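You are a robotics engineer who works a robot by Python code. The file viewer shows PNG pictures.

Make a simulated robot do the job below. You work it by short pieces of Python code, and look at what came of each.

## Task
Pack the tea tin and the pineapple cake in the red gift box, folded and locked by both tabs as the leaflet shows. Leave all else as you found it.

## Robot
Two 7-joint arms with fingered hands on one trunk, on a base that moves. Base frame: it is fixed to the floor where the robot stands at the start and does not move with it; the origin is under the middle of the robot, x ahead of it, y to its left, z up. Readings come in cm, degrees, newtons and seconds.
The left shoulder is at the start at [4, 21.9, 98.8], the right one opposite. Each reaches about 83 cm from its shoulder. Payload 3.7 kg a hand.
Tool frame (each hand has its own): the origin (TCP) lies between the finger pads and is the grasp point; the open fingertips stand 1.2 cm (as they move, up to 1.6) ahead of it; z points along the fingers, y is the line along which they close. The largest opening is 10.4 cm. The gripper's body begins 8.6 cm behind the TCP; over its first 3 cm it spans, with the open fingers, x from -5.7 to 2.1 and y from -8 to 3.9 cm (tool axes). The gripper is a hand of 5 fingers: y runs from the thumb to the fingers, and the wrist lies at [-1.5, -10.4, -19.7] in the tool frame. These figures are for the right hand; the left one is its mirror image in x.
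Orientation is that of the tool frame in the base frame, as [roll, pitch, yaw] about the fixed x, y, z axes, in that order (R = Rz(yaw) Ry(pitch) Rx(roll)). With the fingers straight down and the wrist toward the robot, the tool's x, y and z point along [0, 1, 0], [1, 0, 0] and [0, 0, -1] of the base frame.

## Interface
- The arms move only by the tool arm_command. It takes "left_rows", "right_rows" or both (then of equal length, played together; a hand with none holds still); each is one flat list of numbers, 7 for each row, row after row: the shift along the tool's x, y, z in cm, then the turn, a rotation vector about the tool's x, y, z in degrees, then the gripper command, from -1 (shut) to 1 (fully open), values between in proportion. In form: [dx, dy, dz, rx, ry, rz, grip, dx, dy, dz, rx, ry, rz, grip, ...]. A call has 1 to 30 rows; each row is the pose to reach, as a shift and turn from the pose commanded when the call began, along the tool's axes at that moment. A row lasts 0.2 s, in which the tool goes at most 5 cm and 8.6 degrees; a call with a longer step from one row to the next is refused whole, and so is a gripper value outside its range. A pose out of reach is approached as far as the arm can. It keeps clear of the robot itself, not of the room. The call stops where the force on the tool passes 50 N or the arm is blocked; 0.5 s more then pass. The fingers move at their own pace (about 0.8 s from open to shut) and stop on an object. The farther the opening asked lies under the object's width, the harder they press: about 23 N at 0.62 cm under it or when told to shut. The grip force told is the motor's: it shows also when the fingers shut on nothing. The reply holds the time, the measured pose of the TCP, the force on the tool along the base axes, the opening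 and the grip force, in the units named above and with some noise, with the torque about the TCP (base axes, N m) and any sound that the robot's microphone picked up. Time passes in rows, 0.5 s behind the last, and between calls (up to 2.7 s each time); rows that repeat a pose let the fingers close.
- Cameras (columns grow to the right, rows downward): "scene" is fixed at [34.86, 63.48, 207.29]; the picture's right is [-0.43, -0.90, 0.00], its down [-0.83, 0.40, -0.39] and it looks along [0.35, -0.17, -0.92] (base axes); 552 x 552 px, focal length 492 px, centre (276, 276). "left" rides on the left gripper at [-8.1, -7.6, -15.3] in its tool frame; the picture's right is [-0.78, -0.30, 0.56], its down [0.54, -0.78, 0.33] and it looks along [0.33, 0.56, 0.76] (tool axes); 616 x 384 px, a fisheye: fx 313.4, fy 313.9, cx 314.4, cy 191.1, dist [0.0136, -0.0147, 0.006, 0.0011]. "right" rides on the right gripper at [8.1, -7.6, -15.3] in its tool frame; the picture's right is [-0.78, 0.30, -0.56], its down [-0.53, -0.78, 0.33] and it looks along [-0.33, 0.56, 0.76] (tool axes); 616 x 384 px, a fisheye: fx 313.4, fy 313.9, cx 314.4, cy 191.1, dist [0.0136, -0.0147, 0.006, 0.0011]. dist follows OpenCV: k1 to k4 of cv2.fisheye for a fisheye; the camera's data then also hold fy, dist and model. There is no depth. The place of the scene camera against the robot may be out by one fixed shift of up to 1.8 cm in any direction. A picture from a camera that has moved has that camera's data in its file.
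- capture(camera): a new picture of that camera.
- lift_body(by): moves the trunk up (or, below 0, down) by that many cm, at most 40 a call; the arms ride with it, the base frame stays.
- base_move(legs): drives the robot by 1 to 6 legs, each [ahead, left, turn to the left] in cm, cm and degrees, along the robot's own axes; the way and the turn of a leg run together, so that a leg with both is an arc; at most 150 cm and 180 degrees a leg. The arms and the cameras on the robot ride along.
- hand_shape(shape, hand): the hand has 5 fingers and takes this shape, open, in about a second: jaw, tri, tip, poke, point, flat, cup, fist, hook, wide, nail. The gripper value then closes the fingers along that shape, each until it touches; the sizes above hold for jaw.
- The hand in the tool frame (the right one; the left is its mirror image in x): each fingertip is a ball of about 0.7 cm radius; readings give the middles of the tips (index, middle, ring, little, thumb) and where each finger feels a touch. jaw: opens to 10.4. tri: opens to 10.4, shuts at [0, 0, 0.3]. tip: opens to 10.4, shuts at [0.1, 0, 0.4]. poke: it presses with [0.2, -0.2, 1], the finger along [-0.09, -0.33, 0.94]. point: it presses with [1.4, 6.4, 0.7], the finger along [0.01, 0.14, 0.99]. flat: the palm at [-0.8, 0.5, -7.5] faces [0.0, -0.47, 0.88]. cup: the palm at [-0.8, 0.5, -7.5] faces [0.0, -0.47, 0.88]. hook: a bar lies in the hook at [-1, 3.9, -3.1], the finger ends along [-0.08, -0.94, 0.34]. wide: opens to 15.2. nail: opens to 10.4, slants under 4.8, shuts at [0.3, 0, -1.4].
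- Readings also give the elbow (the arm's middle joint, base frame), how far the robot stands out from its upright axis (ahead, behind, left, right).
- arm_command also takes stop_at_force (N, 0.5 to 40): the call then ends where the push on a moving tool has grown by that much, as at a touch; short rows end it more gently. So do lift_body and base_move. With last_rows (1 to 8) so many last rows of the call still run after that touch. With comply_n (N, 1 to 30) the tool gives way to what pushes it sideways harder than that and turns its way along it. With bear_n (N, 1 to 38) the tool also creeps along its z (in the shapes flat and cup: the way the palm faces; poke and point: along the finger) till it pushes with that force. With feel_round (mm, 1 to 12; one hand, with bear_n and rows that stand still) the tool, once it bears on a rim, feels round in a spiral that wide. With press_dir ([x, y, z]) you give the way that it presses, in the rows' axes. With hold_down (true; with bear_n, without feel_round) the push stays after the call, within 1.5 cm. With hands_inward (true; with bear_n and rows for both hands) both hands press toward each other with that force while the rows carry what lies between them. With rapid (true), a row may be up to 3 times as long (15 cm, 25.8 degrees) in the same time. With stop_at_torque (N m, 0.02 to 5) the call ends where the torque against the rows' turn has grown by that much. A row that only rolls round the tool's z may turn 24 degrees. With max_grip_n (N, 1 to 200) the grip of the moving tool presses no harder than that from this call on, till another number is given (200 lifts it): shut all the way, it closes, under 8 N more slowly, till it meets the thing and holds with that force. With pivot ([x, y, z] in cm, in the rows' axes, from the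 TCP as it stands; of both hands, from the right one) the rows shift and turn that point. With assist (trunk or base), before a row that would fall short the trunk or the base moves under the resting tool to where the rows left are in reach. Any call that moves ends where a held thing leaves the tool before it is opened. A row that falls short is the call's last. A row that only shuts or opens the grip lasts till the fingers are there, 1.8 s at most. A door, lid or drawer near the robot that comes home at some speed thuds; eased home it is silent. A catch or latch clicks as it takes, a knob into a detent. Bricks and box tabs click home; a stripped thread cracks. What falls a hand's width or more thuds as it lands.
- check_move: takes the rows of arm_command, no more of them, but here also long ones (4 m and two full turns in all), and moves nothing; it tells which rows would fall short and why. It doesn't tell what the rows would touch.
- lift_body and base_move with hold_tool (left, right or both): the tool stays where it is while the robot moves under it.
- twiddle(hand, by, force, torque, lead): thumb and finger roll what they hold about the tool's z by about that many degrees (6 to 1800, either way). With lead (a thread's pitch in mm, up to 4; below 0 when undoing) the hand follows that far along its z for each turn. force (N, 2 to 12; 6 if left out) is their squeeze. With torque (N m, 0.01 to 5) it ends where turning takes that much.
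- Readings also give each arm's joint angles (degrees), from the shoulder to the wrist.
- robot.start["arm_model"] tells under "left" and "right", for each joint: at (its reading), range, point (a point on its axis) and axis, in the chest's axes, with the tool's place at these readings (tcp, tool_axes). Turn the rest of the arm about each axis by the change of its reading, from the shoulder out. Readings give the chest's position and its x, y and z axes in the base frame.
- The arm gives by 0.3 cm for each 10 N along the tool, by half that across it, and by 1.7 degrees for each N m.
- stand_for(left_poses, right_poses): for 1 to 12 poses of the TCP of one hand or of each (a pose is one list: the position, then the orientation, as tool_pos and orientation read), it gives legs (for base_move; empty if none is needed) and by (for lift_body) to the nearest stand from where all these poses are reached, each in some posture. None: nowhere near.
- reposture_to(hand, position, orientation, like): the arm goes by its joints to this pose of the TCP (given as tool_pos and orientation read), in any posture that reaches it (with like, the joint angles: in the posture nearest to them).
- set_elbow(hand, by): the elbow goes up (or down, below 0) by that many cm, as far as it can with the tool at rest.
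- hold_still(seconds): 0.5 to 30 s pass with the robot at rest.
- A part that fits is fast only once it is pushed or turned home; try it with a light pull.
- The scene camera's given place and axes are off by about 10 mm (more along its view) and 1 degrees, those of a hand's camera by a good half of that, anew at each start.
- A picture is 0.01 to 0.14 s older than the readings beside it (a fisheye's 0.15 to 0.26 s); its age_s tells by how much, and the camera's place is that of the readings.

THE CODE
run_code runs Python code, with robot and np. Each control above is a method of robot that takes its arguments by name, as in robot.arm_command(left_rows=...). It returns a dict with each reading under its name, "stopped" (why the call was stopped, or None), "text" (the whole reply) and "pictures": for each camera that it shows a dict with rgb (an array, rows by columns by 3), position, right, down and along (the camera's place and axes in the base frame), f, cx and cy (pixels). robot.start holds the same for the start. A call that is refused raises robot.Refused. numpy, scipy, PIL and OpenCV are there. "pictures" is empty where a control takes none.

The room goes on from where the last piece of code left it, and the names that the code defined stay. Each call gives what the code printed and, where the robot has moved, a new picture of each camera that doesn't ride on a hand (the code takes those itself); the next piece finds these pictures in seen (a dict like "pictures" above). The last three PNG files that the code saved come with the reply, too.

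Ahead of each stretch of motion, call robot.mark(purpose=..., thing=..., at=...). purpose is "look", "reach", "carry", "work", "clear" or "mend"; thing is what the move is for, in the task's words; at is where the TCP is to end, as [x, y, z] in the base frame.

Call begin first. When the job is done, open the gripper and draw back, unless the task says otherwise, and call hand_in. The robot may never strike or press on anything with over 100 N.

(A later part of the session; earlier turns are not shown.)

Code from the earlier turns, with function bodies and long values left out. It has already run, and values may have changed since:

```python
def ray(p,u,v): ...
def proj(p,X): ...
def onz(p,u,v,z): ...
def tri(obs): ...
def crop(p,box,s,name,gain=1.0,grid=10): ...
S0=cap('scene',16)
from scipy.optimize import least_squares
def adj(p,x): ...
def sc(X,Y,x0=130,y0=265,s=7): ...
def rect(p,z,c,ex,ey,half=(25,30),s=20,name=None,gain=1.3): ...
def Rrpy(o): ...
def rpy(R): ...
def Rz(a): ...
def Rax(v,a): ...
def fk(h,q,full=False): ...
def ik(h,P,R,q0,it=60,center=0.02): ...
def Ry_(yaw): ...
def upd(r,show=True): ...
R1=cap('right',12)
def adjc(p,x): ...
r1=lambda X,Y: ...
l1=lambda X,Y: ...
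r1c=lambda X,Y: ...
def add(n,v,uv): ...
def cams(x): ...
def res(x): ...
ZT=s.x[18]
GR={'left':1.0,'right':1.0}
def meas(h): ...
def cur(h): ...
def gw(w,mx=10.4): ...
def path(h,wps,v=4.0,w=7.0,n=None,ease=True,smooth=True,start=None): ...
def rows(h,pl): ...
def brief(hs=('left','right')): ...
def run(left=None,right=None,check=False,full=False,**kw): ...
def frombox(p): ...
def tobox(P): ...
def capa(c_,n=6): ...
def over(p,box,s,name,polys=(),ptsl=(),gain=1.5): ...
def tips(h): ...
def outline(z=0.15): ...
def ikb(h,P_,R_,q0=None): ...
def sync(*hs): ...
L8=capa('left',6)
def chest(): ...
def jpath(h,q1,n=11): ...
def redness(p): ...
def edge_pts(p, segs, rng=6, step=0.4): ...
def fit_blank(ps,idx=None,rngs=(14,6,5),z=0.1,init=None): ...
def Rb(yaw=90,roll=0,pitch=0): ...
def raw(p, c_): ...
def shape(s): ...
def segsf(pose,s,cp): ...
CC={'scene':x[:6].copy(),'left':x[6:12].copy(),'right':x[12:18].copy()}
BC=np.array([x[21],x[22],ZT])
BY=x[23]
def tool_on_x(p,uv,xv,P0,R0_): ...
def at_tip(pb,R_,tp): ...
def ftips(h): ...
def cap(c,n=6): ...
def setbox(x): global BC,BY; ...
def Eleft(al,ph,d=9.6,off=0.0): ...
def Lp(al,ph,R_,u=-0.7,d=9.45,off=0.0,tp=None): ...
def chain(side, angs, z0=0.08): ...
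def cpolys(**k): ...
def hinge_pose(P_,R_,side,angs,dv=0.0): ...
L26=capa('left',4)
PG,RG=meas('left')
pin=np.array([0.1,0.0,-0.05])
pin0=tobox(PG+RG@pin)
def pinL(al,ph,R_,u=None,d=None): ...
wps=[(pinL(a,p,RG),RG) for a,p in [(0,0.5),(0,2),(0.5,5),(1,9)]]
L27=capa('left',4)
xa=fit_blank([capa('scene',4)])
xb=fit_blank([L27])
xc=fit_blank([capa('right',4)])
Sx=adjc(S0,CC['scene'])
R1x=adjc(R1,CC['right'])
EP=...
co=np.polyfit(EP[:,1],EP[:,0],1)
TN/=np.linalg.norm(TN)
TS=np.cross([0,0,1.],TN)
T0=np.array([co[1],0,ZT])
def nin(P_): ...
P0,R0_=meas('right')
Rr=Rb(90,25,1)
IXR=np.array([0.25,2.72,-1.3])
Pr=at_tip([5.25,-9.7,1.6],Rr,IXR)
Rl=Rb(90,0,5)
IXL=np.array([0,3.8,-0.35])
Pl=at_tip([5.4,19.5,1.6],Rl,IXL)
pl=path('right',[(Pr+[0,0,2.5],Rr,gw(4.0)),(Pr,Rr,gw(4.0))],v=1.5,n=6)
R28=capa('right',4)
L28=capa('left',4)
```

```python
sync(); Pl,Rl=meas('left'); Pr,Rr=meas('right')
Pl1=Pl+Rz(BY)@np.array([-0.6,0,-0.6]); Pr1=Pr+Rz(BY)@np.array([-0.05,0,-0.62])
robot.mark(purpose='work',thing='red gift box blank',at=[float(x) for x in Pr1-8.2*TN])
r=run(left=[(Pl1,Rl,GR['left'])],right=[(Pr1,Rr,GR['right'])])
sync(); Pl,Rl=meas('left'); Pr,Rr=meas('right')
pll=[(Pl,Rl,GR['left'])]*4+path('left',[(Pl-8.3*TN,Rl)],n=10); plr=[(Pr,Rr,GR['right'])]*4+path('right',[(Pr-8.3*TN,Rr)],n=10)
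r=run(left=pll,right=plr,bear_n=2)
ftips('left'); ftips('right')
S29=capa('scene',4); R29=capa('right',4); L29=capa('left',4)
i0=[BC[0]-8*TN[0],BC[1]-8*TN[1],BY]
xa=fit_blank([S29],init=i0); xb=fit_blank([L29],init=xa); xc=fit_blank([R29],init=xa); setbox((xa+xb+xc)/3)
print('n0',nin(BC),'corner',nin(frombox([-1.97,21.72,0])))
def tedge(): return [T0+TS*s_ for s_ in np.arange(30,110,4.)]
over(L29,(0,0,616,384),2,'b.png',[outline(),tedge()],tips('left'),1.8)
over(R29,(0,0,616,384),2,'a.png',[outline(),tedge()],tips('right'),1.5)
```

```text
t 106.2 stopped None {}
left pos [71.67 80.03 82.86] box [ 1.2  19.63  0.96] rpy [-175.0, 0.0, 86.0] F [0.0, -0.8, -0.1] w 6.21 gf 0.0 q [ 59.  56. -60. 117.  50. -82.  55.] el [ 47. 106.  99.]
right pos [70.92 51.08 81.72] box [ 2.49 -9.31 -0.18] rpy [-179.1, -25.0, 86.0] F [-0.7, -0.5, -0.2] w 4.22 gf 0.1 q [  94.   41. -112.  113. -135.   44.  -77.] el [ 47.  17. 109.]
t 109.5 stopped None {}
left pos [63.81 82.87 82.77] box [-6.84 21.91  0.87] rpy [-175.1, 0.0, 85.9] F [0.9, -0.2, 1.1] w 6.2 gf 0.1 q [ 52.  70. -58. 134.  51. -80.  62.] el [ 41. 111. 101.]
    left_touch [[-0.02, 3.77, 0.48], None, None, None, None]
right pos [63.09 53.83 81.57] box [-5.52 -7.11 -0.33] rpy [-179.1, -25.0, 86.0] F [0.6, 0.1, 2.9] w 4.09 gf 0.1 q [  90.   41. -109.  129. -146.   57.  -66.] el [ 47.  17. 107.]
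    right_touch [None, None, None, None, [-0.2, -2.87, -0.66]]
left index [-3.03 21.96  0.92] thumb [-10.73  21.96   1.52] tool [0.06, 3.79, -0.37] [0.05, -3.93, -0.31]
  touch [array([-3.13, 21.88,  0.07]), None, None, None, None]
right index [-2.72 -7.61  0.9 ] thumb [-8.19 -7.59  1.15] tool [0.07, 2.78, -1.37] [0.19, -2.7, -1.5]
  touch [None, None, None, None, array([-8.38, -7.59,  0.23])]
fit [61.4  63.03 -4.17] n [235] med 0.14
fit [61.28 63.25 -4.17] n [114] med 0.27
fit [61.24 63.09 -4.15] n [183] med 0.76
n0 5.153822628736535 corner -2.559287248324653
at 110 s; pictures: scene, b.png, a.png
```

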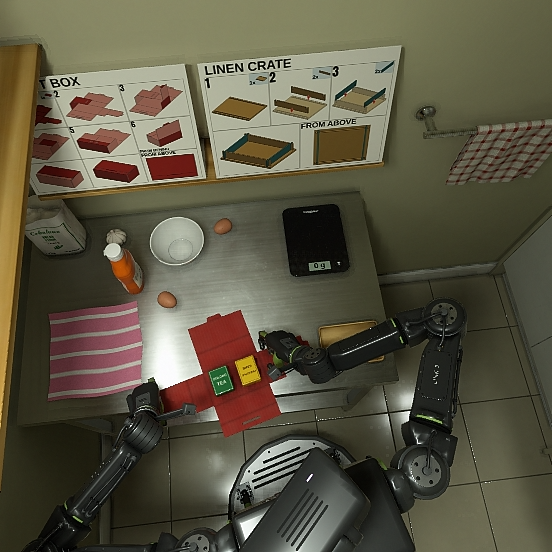

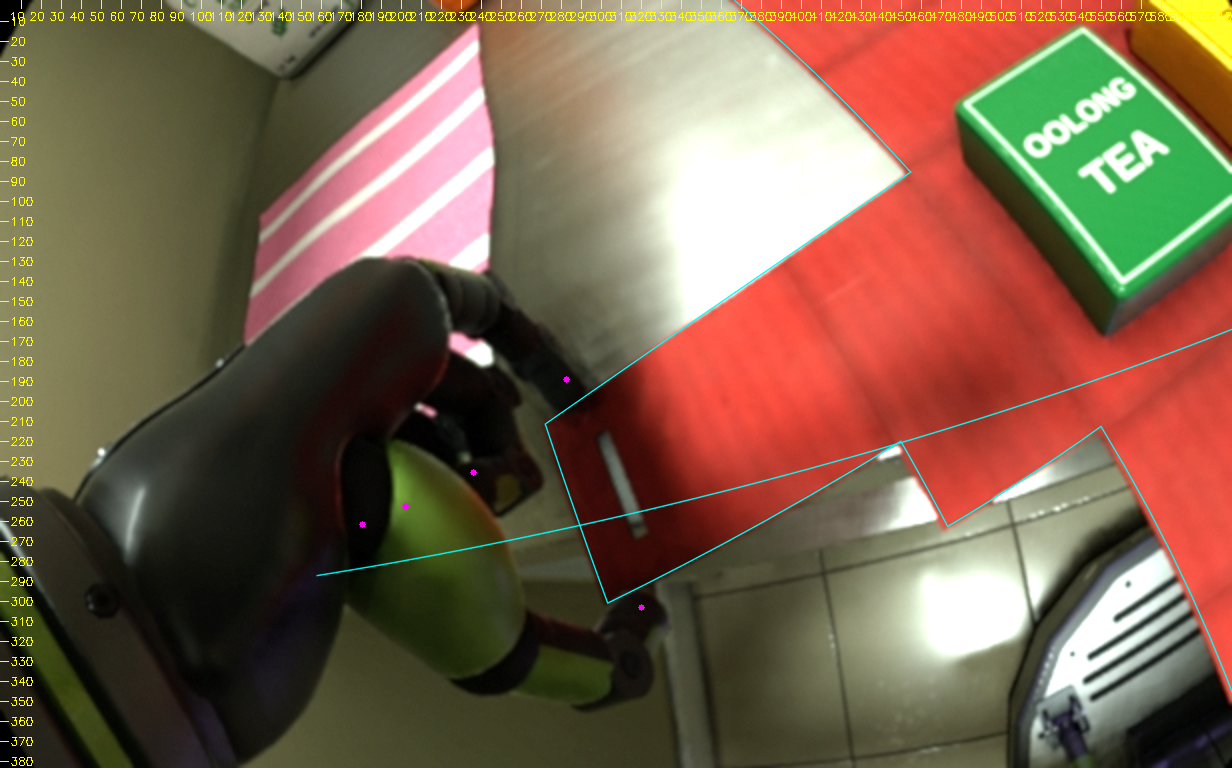

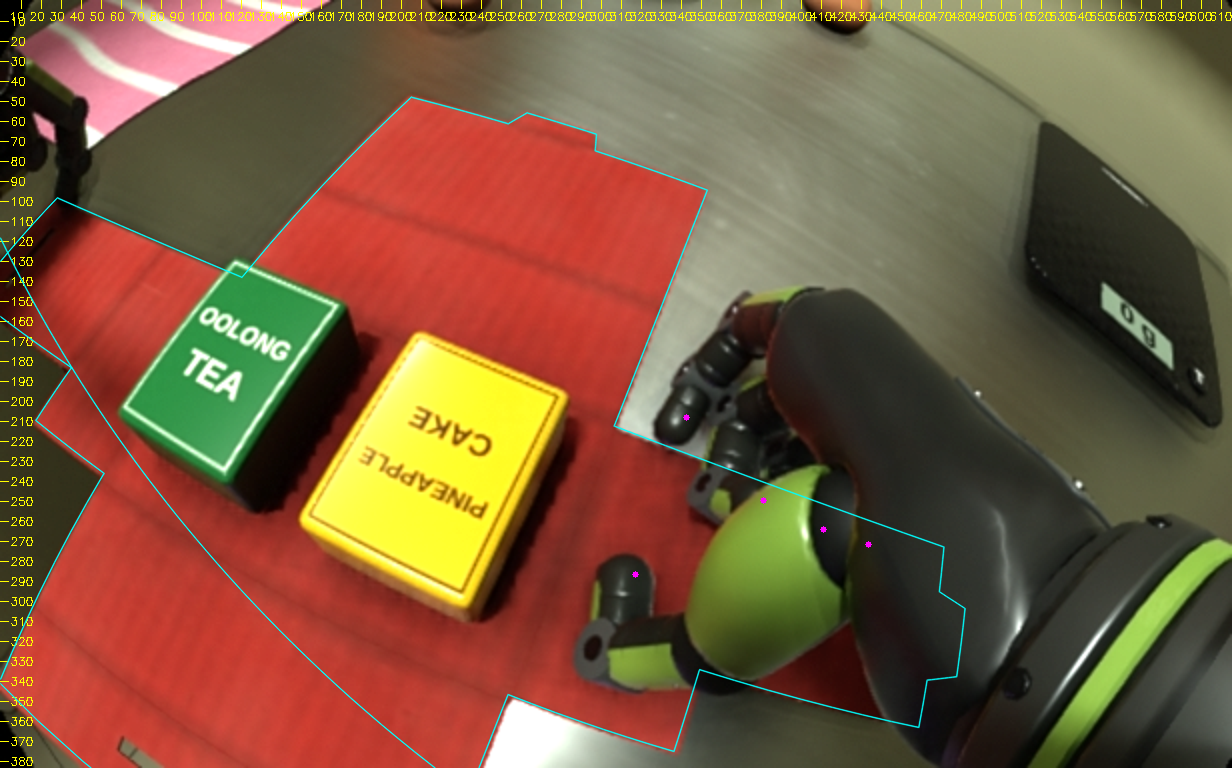

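```python
sync(); Pr,Rr=meas('right')
r=run(right=[(Pr,Rr,GR['right'])]*4,bear_n=6,hold_down=True)
sync('left'); ftips('left')
THL=np.array([0.0,-3.55,-0.85]); IXL=np.array([0,3.42,-0.8])
Rk=Rb(75,0,0)@Rax([1,0,0],0)
def Rh_(yaw,tilt,roll=0): # tilt: fingers side up (about tool x); roll about box u
    return Rz(BY)@Rax([1,0,0],roll)@Rz(yaw-90)@Rax([0,1,0],-tilt)@Ry_(90)
Rk=Rh_(76,24)
w1=(at_tip([-3.6,20.6,1.3],Rh_(84,8),THL),Rh_(84,8),gw(5.6)); w2=(at_tip([-3.6,21.1,-1.3],Rk,THL),Rk,gw(5.6)); w3=(at_tip([-1.0,20.6,-1.3],Rk,THL),Rk,gw(5.6))
for w_ in (w1,w2,w3): print(tobox(w_[0]+w_[1]@IXL),nin(w_[0]+w_[1]@THL),ikb('left',w_[0],w_[1]))
pl=path('left',[w1,w2,w3],v=1.2,w=6,smooth=False)
r=run(left=pl,check=True)
for th in (30,60,90,110):
    R_=Rh_(76+th*0.1,24,-th*0.3); P_=at_tip([-0.6,7.56+12*np.cos(np.radians(th)),12*np.sin(np.radians(th))],R_,THL); print(th,ikb('left',P_,R_))
```

```text
t 110.8 stopped None {}
right pos [63.14 53.88 81.53] box [ 2.5  -9.09 -0.37] rpy [-178.8, -25.1, 85.7] F [-0.1, -2.5, 6.2] w 4.11 gf 0.0 q [  90.   41. -109.  128. -145.   57.  -66.] el [ 47.  17. 107.]
    right_mean force [0.45, -1.47, 5.13]
    right_touch [[-0.32, 2.3, -0.85], None, None, None, [-0.1, -2.85, -0.63]]
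left index [ 4.87 19.74  0.82] thumb [-2.87 19.86  1.53] tool [-0.07, 3.84, -0.25] [0.05, -3.93, -0.31]
  touch [array([ 4.79, 19.52,  0.14]), None, None, None, None]
[ 3.27 19.88  2.22] -3.8299299494529055 (array([ 42.,  81., -57., 142.,  33., -63.,  66.]), np.float64(0.0), 2, array([ 36., 113., 104.]))
[ 2.6  19.55  1.49] -3.963793323268205 (array([ 26.,  89., -61., 142.,  -9., -41.,  88.]), np.float64(0.0), 2, array([ 33., 114., 106.]))
[ 5.2  19.05  1.49] -1.324843254953653 (array([ 27.,  84., -58., 138.,  -1., -42.,  81.]), np.float64(0.0), 6, array([ 34., 113., 104.]))
CHECK 9 every row is in reach
left fingertips at the last pose, as now bent (base frame): [[68.4, 81.7, 83.0], [63.4, 84.3, 85.4], [63.3, 86.0, 86.1], [63.3, 87.1, 86.5], [61.7, 83.9, 80.0]]
30 (array([ 37.,  86., -53., 144.,  17., -45.,  81.]), np.float64(0.0), 0, array([ 34., 113., 105.]))
60 (array([ 43.,  78., -48., 144.,  26., -56.,  85.]), np.float64(3.17), 0, array([ 37., 112., 103.]))
90 (array([ 46.,  63., -49., 144.,  23., -71.,  92.]), np.float64(4.56), 0, array([ 43., 109.,  98.]))
110 (array([ 43.,  52., -51., 144.,  15., -78.,  95.]), np.float64(3.67), 0, array([ 45., 105.,  94.]))
at 111 s; pictures: scene
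```

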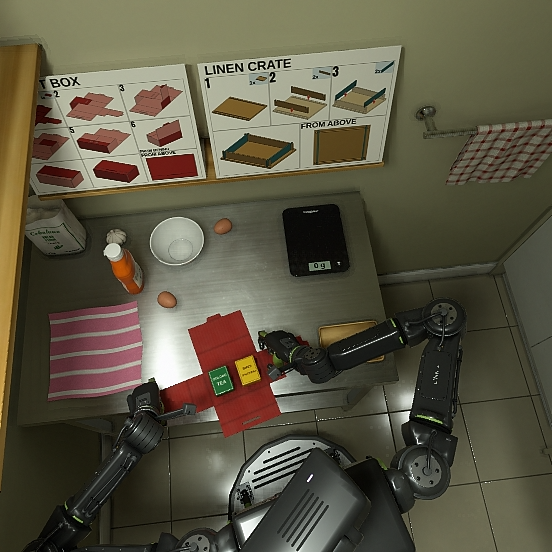

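```python
robot.mark(purpose='reach',thing='slotted side flap of the gift box',at=[float(x) for x in w3[0]])
r=upd(robot.base_move(legs=[[-11,0,0]],hold_tool='both')); sync()
S30=capa('scene',4); R30=capa('right',4); L30=capa('left',4)
xa=fit_blank([S30]); xb=fit_blank([L30]); xc=fit_blank([R30]); setbox((xa+xb+xc)/3)
print('n0',nin(BC),'corner',nin(frombox([-1.97,21.72,0]))); ftips('left'); ftips('right')
```

```text
clock: 114.2
left_tool_pos: [63.86, 82.79, 82.92]
left_orientation: [-175.1, 0.0, 86.0]
left_ft_force: [-0.4, 0.3, 1.3]
left_ft_torque: [-0.01, -0.04, 0.02]
left_width: 6.2
left_gripper_force: 0.1
left_shape: nail
left_fingertips: [[0.03, 3.77, -0.37], [0.88, -0.39, -4.64], [2.51, -0.72, -5.56], [3.61, -0.83, -6.11], [0.05, -3.93, -0.31]]
left_touch: [[-0.31, 3.76, 0.54], -, -, -, -]
left_joint angles: [58.2, 55.3, -57.8, 109.7, 50.9, -79.1, 49.1]
left_elbow: [36.31, 106.75, 98.44]
right_tool_pos: [63.22, 54.06, 81.5]
right_orientation: [-179.1, -25.0, 85.9]
right_ft_force: [-1.2, -0.4, 6.4]
right_still pressing with: 6
right_ft_torque: [-0.05, 0.01, -0.04]
right_width: 4.06
right_gripper_force: 0.1
right_shape: nail
right_fingertips: [[0.03, 2.69, -1.45], [-0.92, -0.46, -4.71], [-2.49, -0.71, -5.51], [-3.64, -0.81, -6.08], [0.32, -2.8, -1.49]]
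right_touch: [[-0.31, 2.28, -0.71], -, -, -, [-0.07, -2.85, -0.68]]
right_joint angles: [91.8, 34.9, -109.4, 104.6, -132.3, 42.9, -80.4]
right_elbow: [38.68, 20.63, 108.17]
trunk travel left (down, up): [-31.7, 15.5]
robot x, y, heading: [10.87, 61.6, -5.2]
stands out: [59.4, 39.1, 54.7, 45.5]
chest position: [11.21, 61.98, 107.87]
chest axes: [[0.9959, -0.0902, -0.0011], [0.0902, 0.9959, -0.0006], [0.0011, 0.0005, 1.0]]
fit [61.41 63.06 -4.12] n [233] med 0.15
fit [61.36 63.2  -4.09] n [119] med 0.23
fit [61.46 63.13 -4.15] n [160] med 0.6
n0 5.246557655099858 corner -2.4821285889334135
left index [ 4.82 19.82  1.07] thumb [-2.85 19.83  1.67] tool [0.03, 3.77, -0.37] [0.05, -3.93, -0.31]
  touch [array([ 4.74, 19.48,  0.16]), None, None, None, None]
right index [ 5.17 -9.48  0.89] thumb [-0.32 -9.27  1.13] tool [0.03, 2.69, -1.45] [0.32, -2.8, -1.49]
  touch [array([ 4.75, -9.48,  0.08]), None, None, None, array([-0.38, -9.29,  0.23])]
at 114 s; pictures: scene
```

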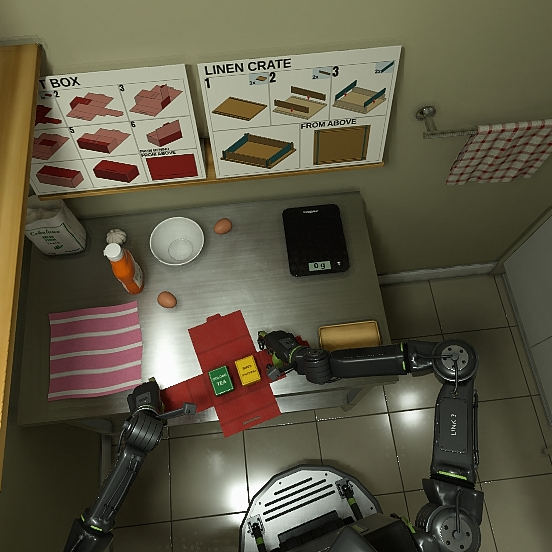

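```python
sync('left'); P0,R0_=meas('left')
Rk=Rh_(78,24)
w0=(P0+[0,0,0.8],R0_,GR['left'])
w1=(at_tip([-3.6,20.5,1.3],Rh_(84,8),THL),Rh_(84,8),gw(5.6)); w2=(at_tip([-3.6,21.0,-1.3],Rk,THL),Rk,gw(5.6)); w3=(at_tip([-1.05,20.55,-1.3],Rk,THL),Rk,gw(5.6))
pl=path('left',[w0,w1,w2,(at_tip([-3.0,20.9,-1.3],Rk,THL),Rk),w3],v=1.0,w=6)
r=run(left=pl,stop_at_force=3)
ftips('left')
L31=capa('left',4)
over(L31,(200,130,460,384),4,'a.png',[outline(),tedge()],tips('left'),2.4)
```

```text
t 117.4 stopped None {}
left pos [65.21 82.65 81.06] box [ 2.39 19.74 -0.84] rpy [156.3, 0.1, 73.8] F [0.2, -0.5, 0.9] w 5.59 gf 0.0 q [ 38.  66. -55. 118.  18. -42.  59.] el [ 29. 111.  98.]
left index [ 5.19 19.13  1.27] thumb [-1.21 20.56 -1.43] tool [-0.02, 3.47, -0.78] [0.05, -3.62, -0.94]
at 117 s; pictures: scene, a.png
```

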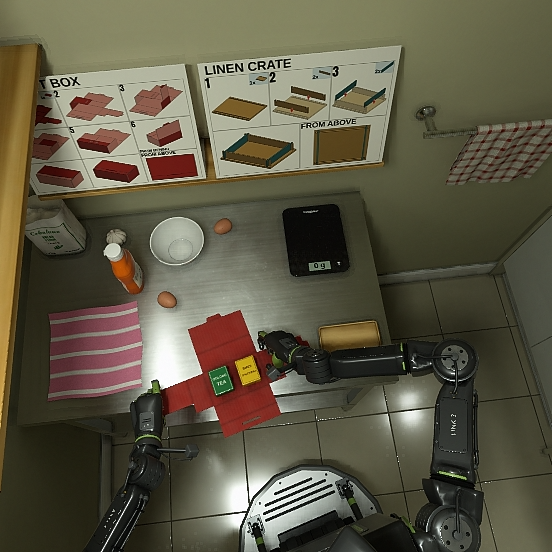

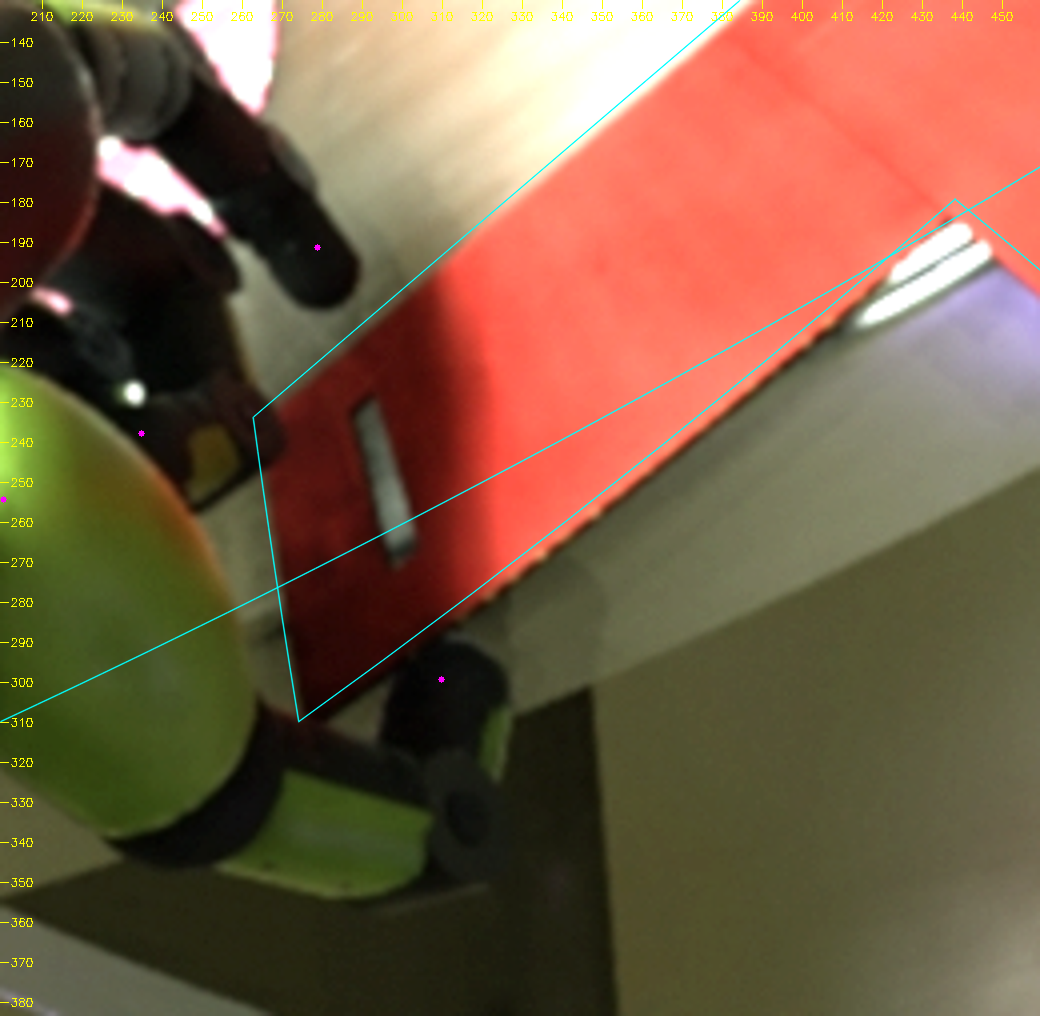

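```python
sync('left'); THL=np.array([0.03,-3.6,-0.9])
def arcL(th,rad,u=-0.6):
    R_=Rh_(78+min(th,100)*0.1,24-min(th,100)*0.06,-th*0.2)
    return (at_tip([u,7.56+rad*np.cos(np.radians(th)),rad*np.sin(np.radians(th))],R_,THL),R_)
wps=[(at_tip([-1.1,20.45,1.0],Rk,THL),Rk),arcL(15,12.6),arcL(30,12.3),arcL(45,12.1),arcL(58,12),arcL(70,12)]
robot.mark(purpose='work',thing='slotted side flap of the gift box',at=[float(x) for x in wps[-1][0]])
r=run(left=path('left',wps,v=1.2),stop_at_force=4)
ftips('left'); brief(['right'])
L32=capa('left',4); R32=capa('right',4); S32=capa('scene',4)
over(L32,(150,60,616,384),3,'a.png',cpolys(L=(72,3)),tips('left'),1.8)
over(R32,(0,0,320,300),4,'b.png',cpolys(L=(72,3)),tips('left'))
```

```text
t 124.4 stopped None {}
left pos [65.48 74.43 93.69] box [ 3.25 11.56 11.79] rpy [158.4, 13.7, 80.3] F [0.8, 0.6, 0.0] w 5.59 gf 0.1 q [ 56.  55. -50. 124.  36. -68.  65.] el [ 36. 107.  98.]
left index [ 6.22 11.73 13.74] thumb [-0.45 11.87 11.33] tool [-0.02, 3.47, -0.78] [0.05, -3.62, -0.94]
right pos [63.28 54.05 81.41] box [ 2.52 -8.92 -0.49] rpy [-179.2, -25.2, 85.9] F [0.6, 0.0, 4.4] w 4.11 gf 0.1 q [  92.   35. -109.  104. -133.   43.  -80.] el [ 38.  21. 108.]
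    right_touch [[-0.33, 2.17, -0.83], None, None, None, [0.03, -2.79, -0.76]]
at 124 s; pictures: scene, a.png, b.png
```

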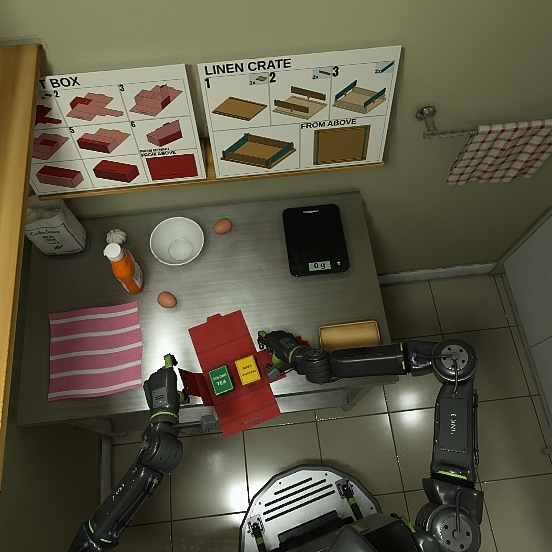

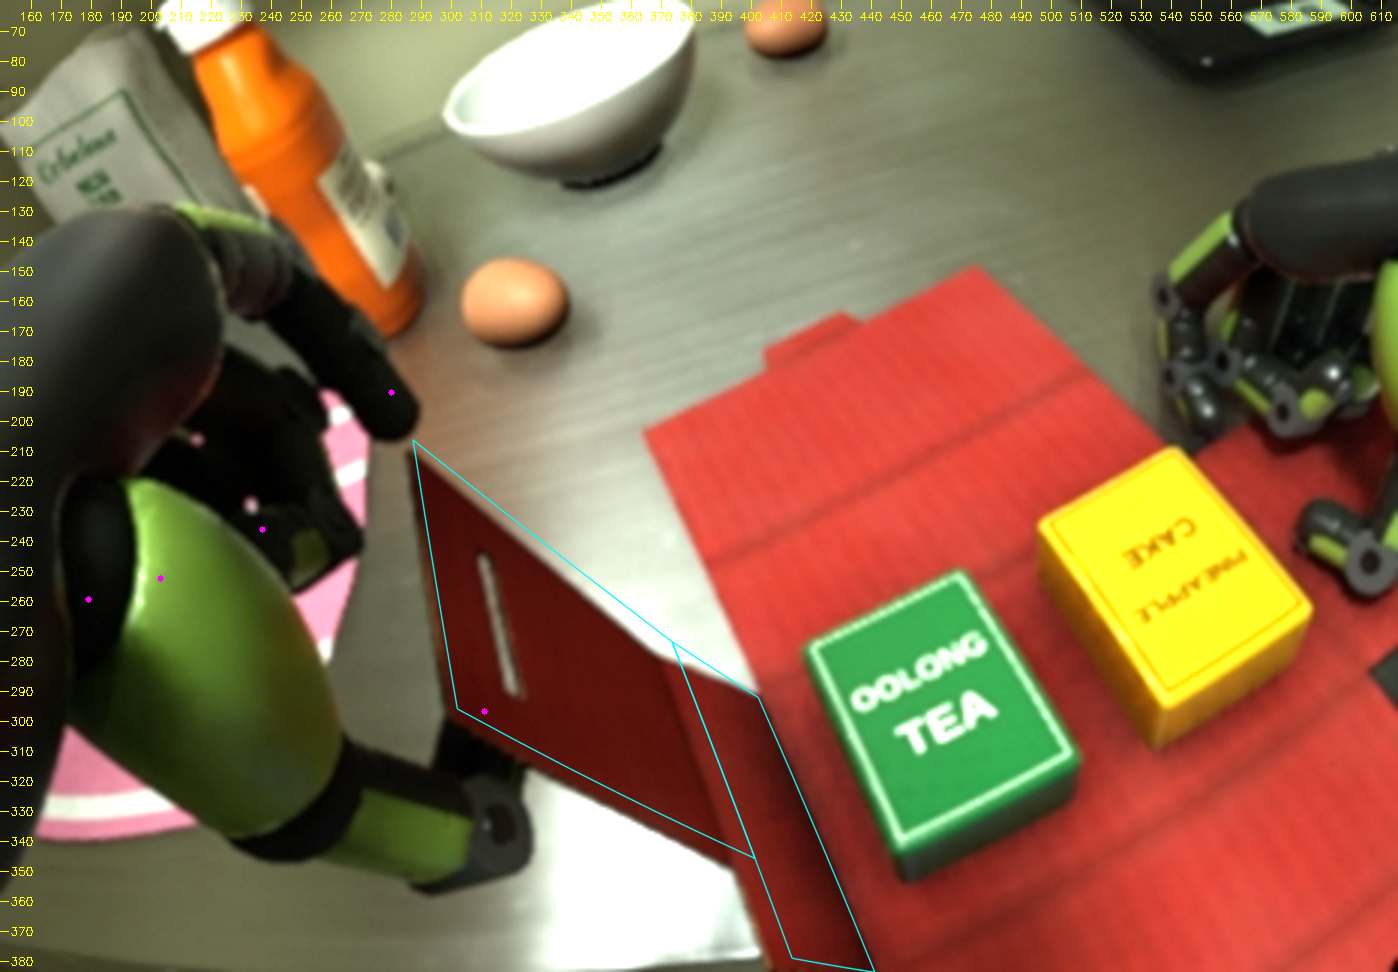

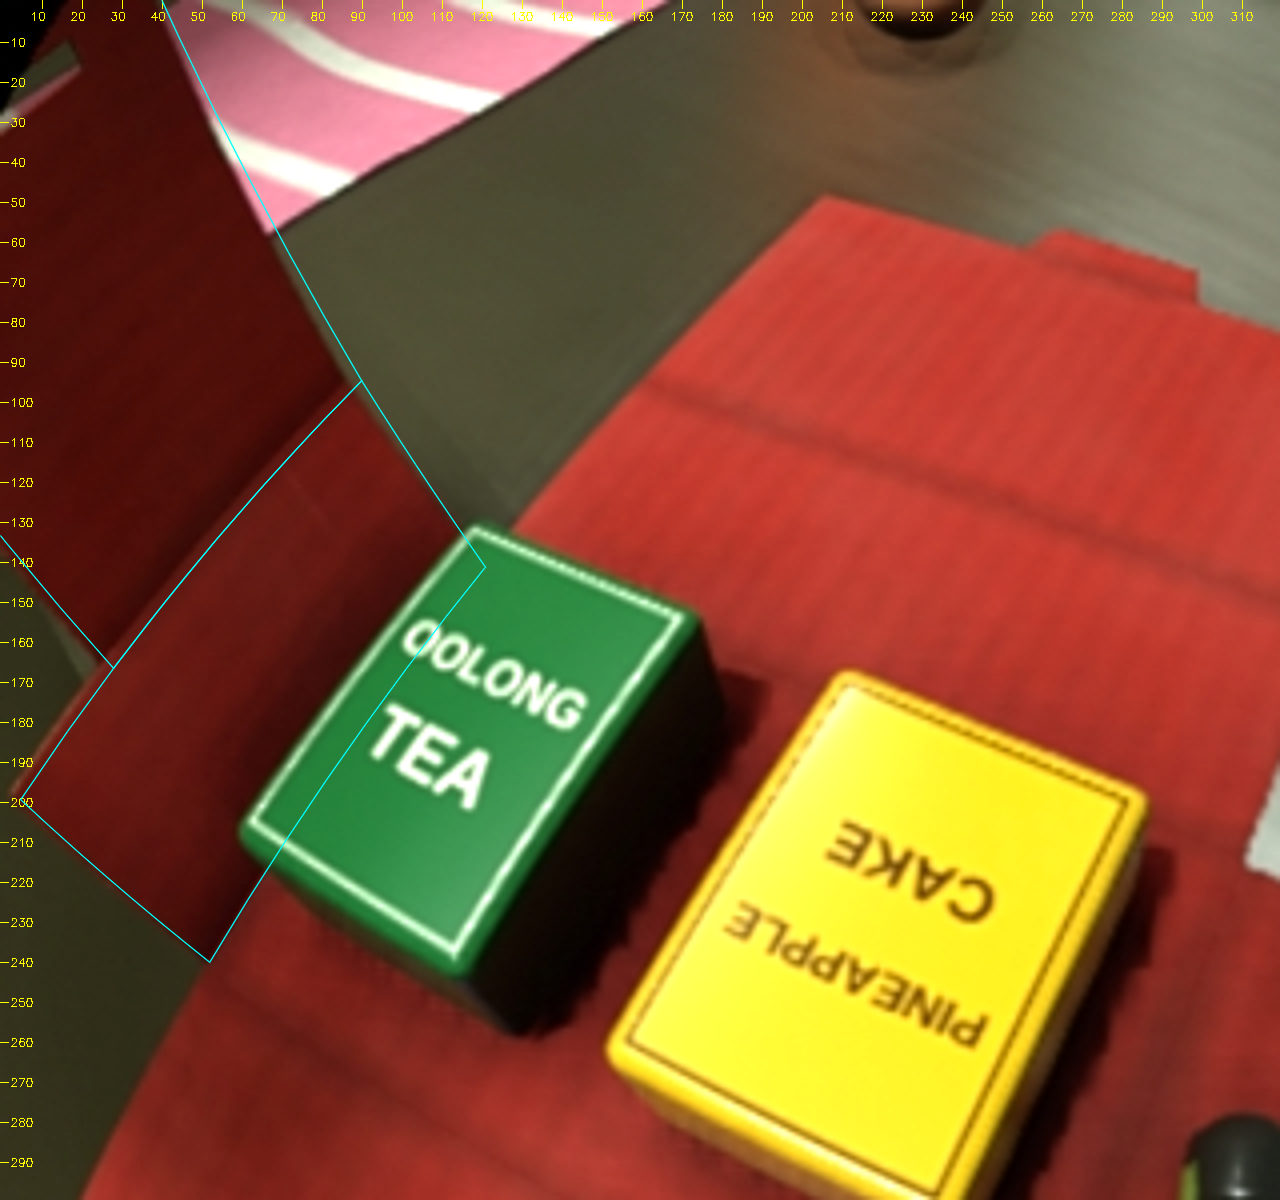

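```python
sync('left')
def thL(al,ph,d=7.6,u=-0.5,roll=None,tilt=None,off=0.85):
    e=Eleft(al,ph,d,off); ab=al+ph
    R_=Rh_(min(78+ab*0.1,88),max(24-ab*0.06,14) if tilt is None else tilt,-min(ab*0.2,28) if roll is None else roll)
    return (at_tip([u,e[0],e[1]],R_,THL),R_)
wps=[thL(80,8),thL(92,10),thL(100,18,7.4),thL(102,30,7.4),thL(102,45,7.4)]
robot.mark(purpose='work',thing='slotted side flap of the gift box',at=[float(x) for x in wps[-1][0]])
pl=path('left',wps,v=1.2)
r=run(left=pl,check=True)
if 'every row' in r['text']:
    r=run(left=pl,stop_at_force=4)
    ftips('left'); brief(['right'])
    L33=capa('left',4); R33=capa('right',4); S33=capa('scene',4)
    over(L33,(150,60,616,384),3,'a.png',cpolys(L=(102,45)),tips('left'),1.8)
    over(R33,(0,0,400,384),3,'b.png',cpolys(L=(102,45)),tips('left'))
```

```text
CHECK 11 every row is in reach
left fingertips at the last pose, as now bent (base frame): [[67.8, 64.0, 92.9], [63.2, 66.5, 94.9], [62.8, 68.4, 94.7], [62.7, 69.7, 94.7], [60.8, 63.9, 91.2]]
t 129.6 stopped None {}
left pos [64.68 63.55 91.47] box [3.23 0.65 9.57] rpy [164.0, 27.8, 84.2] F [0.1, 0.4, 0.3] w 5.59 gf 0.1 q [ 55.  38. -54. 119.  29. -72.  80.] el [41. 99. 94.]
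left index [ 6.38  1.34 11.09] thumb [-0.5   0.76  9.46] tool [-0.02, 3.47, -0.78] [0.05, -3.62, -0.94]
right pos [63.25 54.07 81.43] box [ 2.49 -8.9  -0.47] rpy [-179.2, -25.2, 85.8] F [-0.1, 0.1, 7.0] w 4.06 gf 0.0 q [  91.   35. -109.  104. -133.   43.  -80.] el [ 39.  21. 108.]
    right_touch [[-0.31, 2.4, -0.73], None, None, None, [-0.19, -3.01, -0.78]]
at 130 s; pictures: scene, a.png, b.png
```

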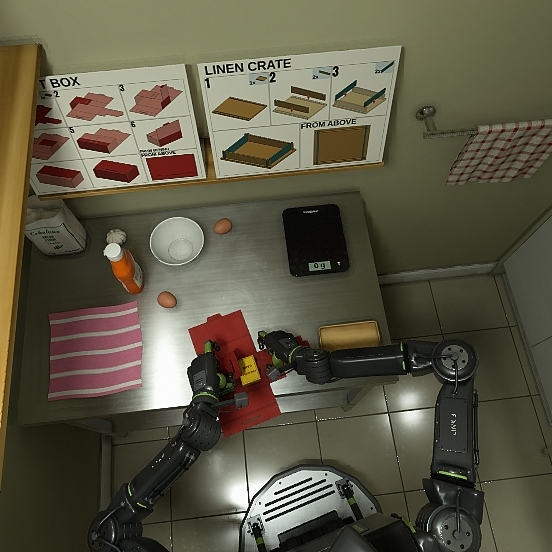

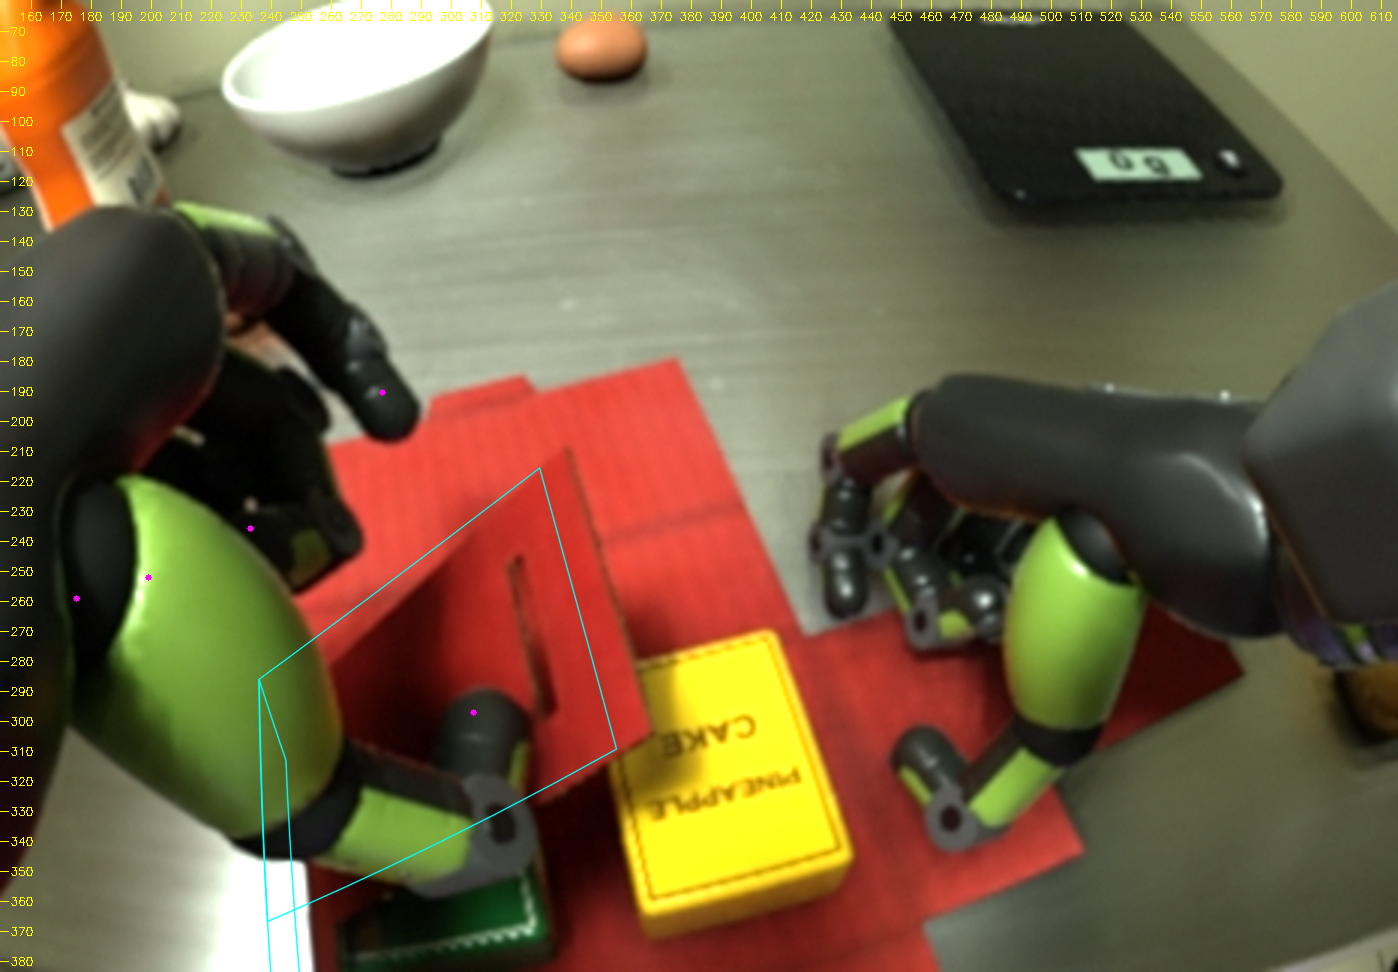

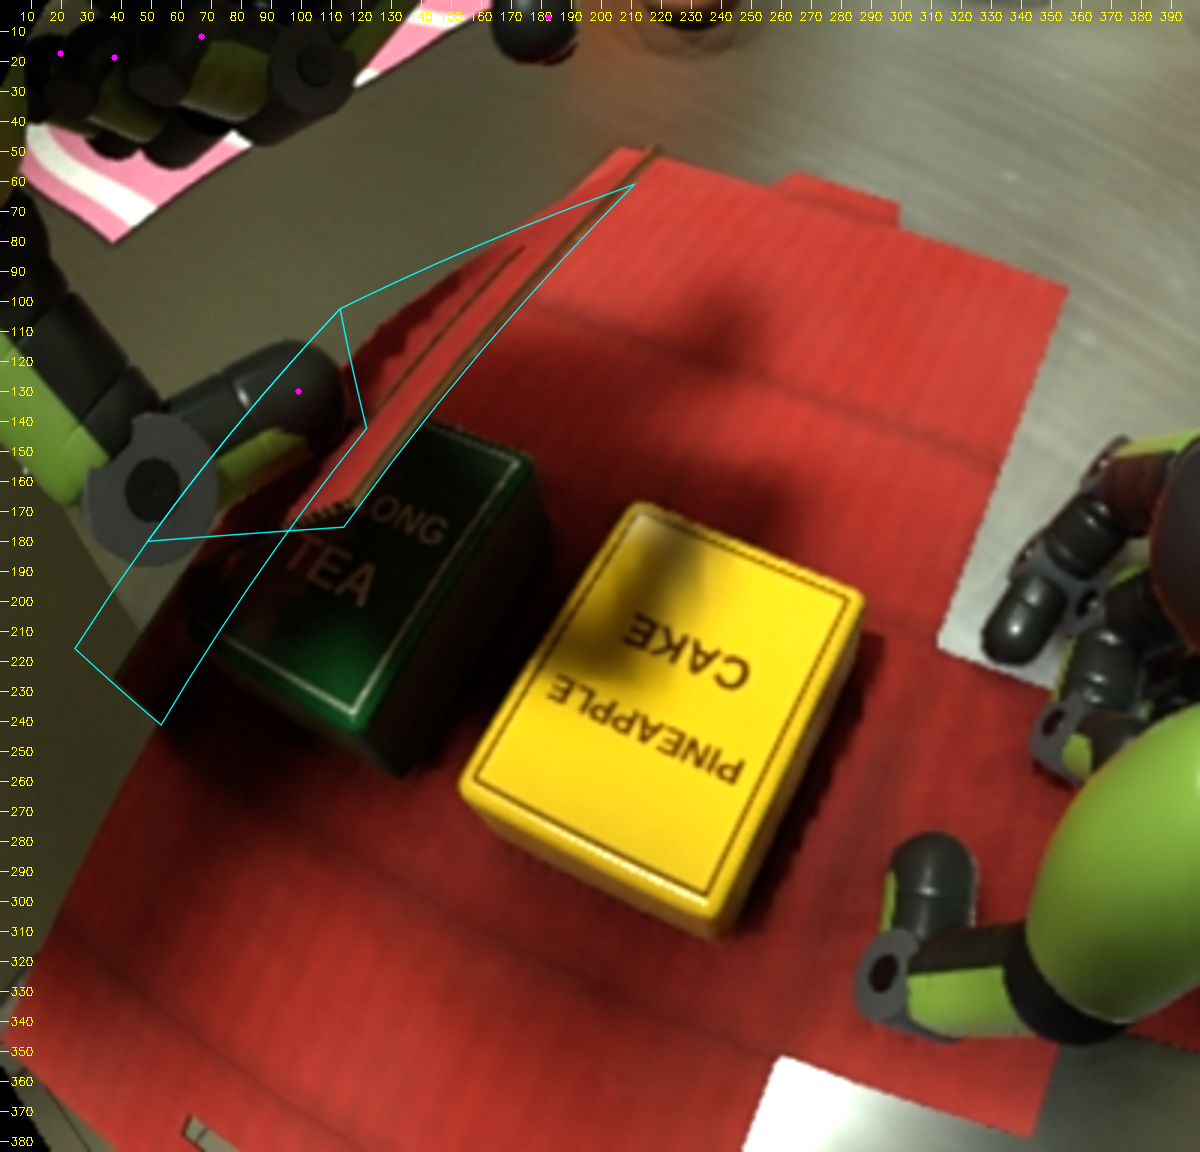

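```python
def fitang(side,obs,a0):
    # obs: (picture, panel, corner index, (u,v)); corner 1 = outer near/right, 2 = outer far/left
    def f(a):
        ch=chain(side,a); return np.concatenate([proj(p,frombox(ch[k][j]))[0]-uv for p,k,j,uv in obs])
    s=least_squares(f,np.array(a0,float)); print(side,'angles',s.x,'res',s.fun.round(1)); return s.x
fitang('L',[(L33,1,2,(339.5,208.5)),(L33,1,1,(367.8,304.5)),(R33,1,2,(219.5,48.5)),(R33,1,1,(116.8,167.2)),(R33,0,1,(37.2,226.2))],(105,40))
print(tri([(L33,339.5,208.5),(R33,219.5,48.5)]),tobox(tri([(L33,339.5,208.5),(R33,219.5,48.5)])[0]),tobox(tri([(L33,367.8,304.5),(R33,116.8,167.2)])[0]))
print('tin',[tobox(onz(R33,*sc(X,Y,0,0,3),ZT+3.05)) for X,Y in((358,727),(533,456),(190,625))],[tobox(onz(R32,*sc(X,Y,0,0,4),ZT+3.05)) for X,Y in((458,968),(698,615),(240,828),(474,523))])
print('cake',[tobox(onz(R33,*sc(X,Y,0,0,3),ZT+3.1)) for X,Y in((458,785),(637,500),(866,598),(712,912))])
fitang('L',[(L32,1,2,sc(407,452,150,60,3)),(L32,1,1,sc(447,722,150,60,3)),(L32,0,2,sc(660,655,150,60,3)),(R32,0,1,sc(8,797,0,0,4)),(R32,0,2,sc(348,382,0,0,4))],(70,5))
```

```text
L angles [117.51  22.25] res [-4.6 -1.1 -4.8 -2.7 -0.3  3.9  1.   2.3  2.3  1.4]
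(array([65.23, 60.74, 92.66]), [0.1, 0.1]) [ 3.99 -2.11 10.76] [-2.15 -2.03 10.57]
tin [array([-2.64,  1.07,  3.05]), array([3.7 , 1.09, 3.05]), array([-2.62,  5.73,  3.05])] [array([-2.76,  1.22,  3.05]), array([3.46, 1.09, 3.05]), array([-2.68,  5.88,  3.05]), array([3.5 , 5.79, 3.05])]
cake [array([-2.71, -1.2 ,  3.1 ]), array([ 3.59, -1.41,  3.1 ]), array([ 3.39, -6.19,  3.1 ]), array([-2.84, -5.91,  3.1 ])]
L angles [65.3 11.2] res [-0.8 -0.8 -0.4 -1.  -1.3 -0.7  1.1 -0.9 -0.2  0.1]
at 130 s; pictures: none, as the robot has not moved
```

```python
sync('left')
wps=[thL(116,36,7.0,roll=-33,tilt=14),thL(116,50,7.0,roll=-38,tilt=12),thL(115,68,6.8,roll=-40,tilt=10)]
for w_ in wps: print(tobox(w_[0]+w_[1]@THL),tobox(w_[0]+w_[1]@np.array([3.7,-0.8,-6.1])))
robot.mark(purpose='work',thing='slotted side flap of the gift box',at=[float(x) for x in wps[-1][0]])
pl=path('left',wps,v=1.2)
r=run(left=pl,check=True)
if 'every row' in r['text']:
    r=run(left=pl,stop_at_force=3)
    ftips('left'); brief(['right'])
    L34=capa('left',4); R34=capa('right',4)
    over(L34,(150,60,616,384),3,'a.png',cpolys(L=(115,68)),tips('left'),1.8)
    over(R34,(0,0,400,384),3,'b.png',cpolys(L=(115,68)),tips('left'))
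```

```text
[-0.5  -0.22  8.24] [ 1.09  5.93 11.07]
[-0.5  -1.03  6.72] [1.28 5.31 8.96]
[-0.5  -1.2   4.73] [1.48 5.16 6.71]
CHECK 6 every row is in reach
left fingertips at the last pose, as now bent (base frame): [[67.7, 62.0, 87.6], [63.4, 65.1, 89.4], [63.2, 66.9, 88.8], [63.1, 68.2, 88.6], [60.7, 62.0, 86.5]]
t 132.4 stopped None {}
left pos [64.33 61.4  86.36] box [ 3.04 -1.52  4.46] rpy [168.3, 40.0, 83.2] F [0.2, -0.7, 0.2] w 5.59 gf 0.0 q [ 46.  38. -53. 114.  30. -55.  82.] el [ 38. 100.  91.]
left index [ 6.32 -0.74  5.6 ] thumb [-0.68 -1.18  4.57] tool [-0.02, 3.47, -0.78] [0.05, -3.62, -0.94]
right pos [63.08 53.95 81.49] box [ 2.33 -9.04 -0.41] rpy [-179.2, -25.3, 85.7] F [1.4, -0.4, 5.5] w 4.24 gf 0.0 q [  92.   35. -109.  105. -132.   43.  -80.] el [ 39.  21. 108.]
    right_touch [[-0.31, 2.35, -0.75], None, None, None, [0.22, -2.39, -0.54]]
at 132 s; pictures: scene, a.png, b.png
```

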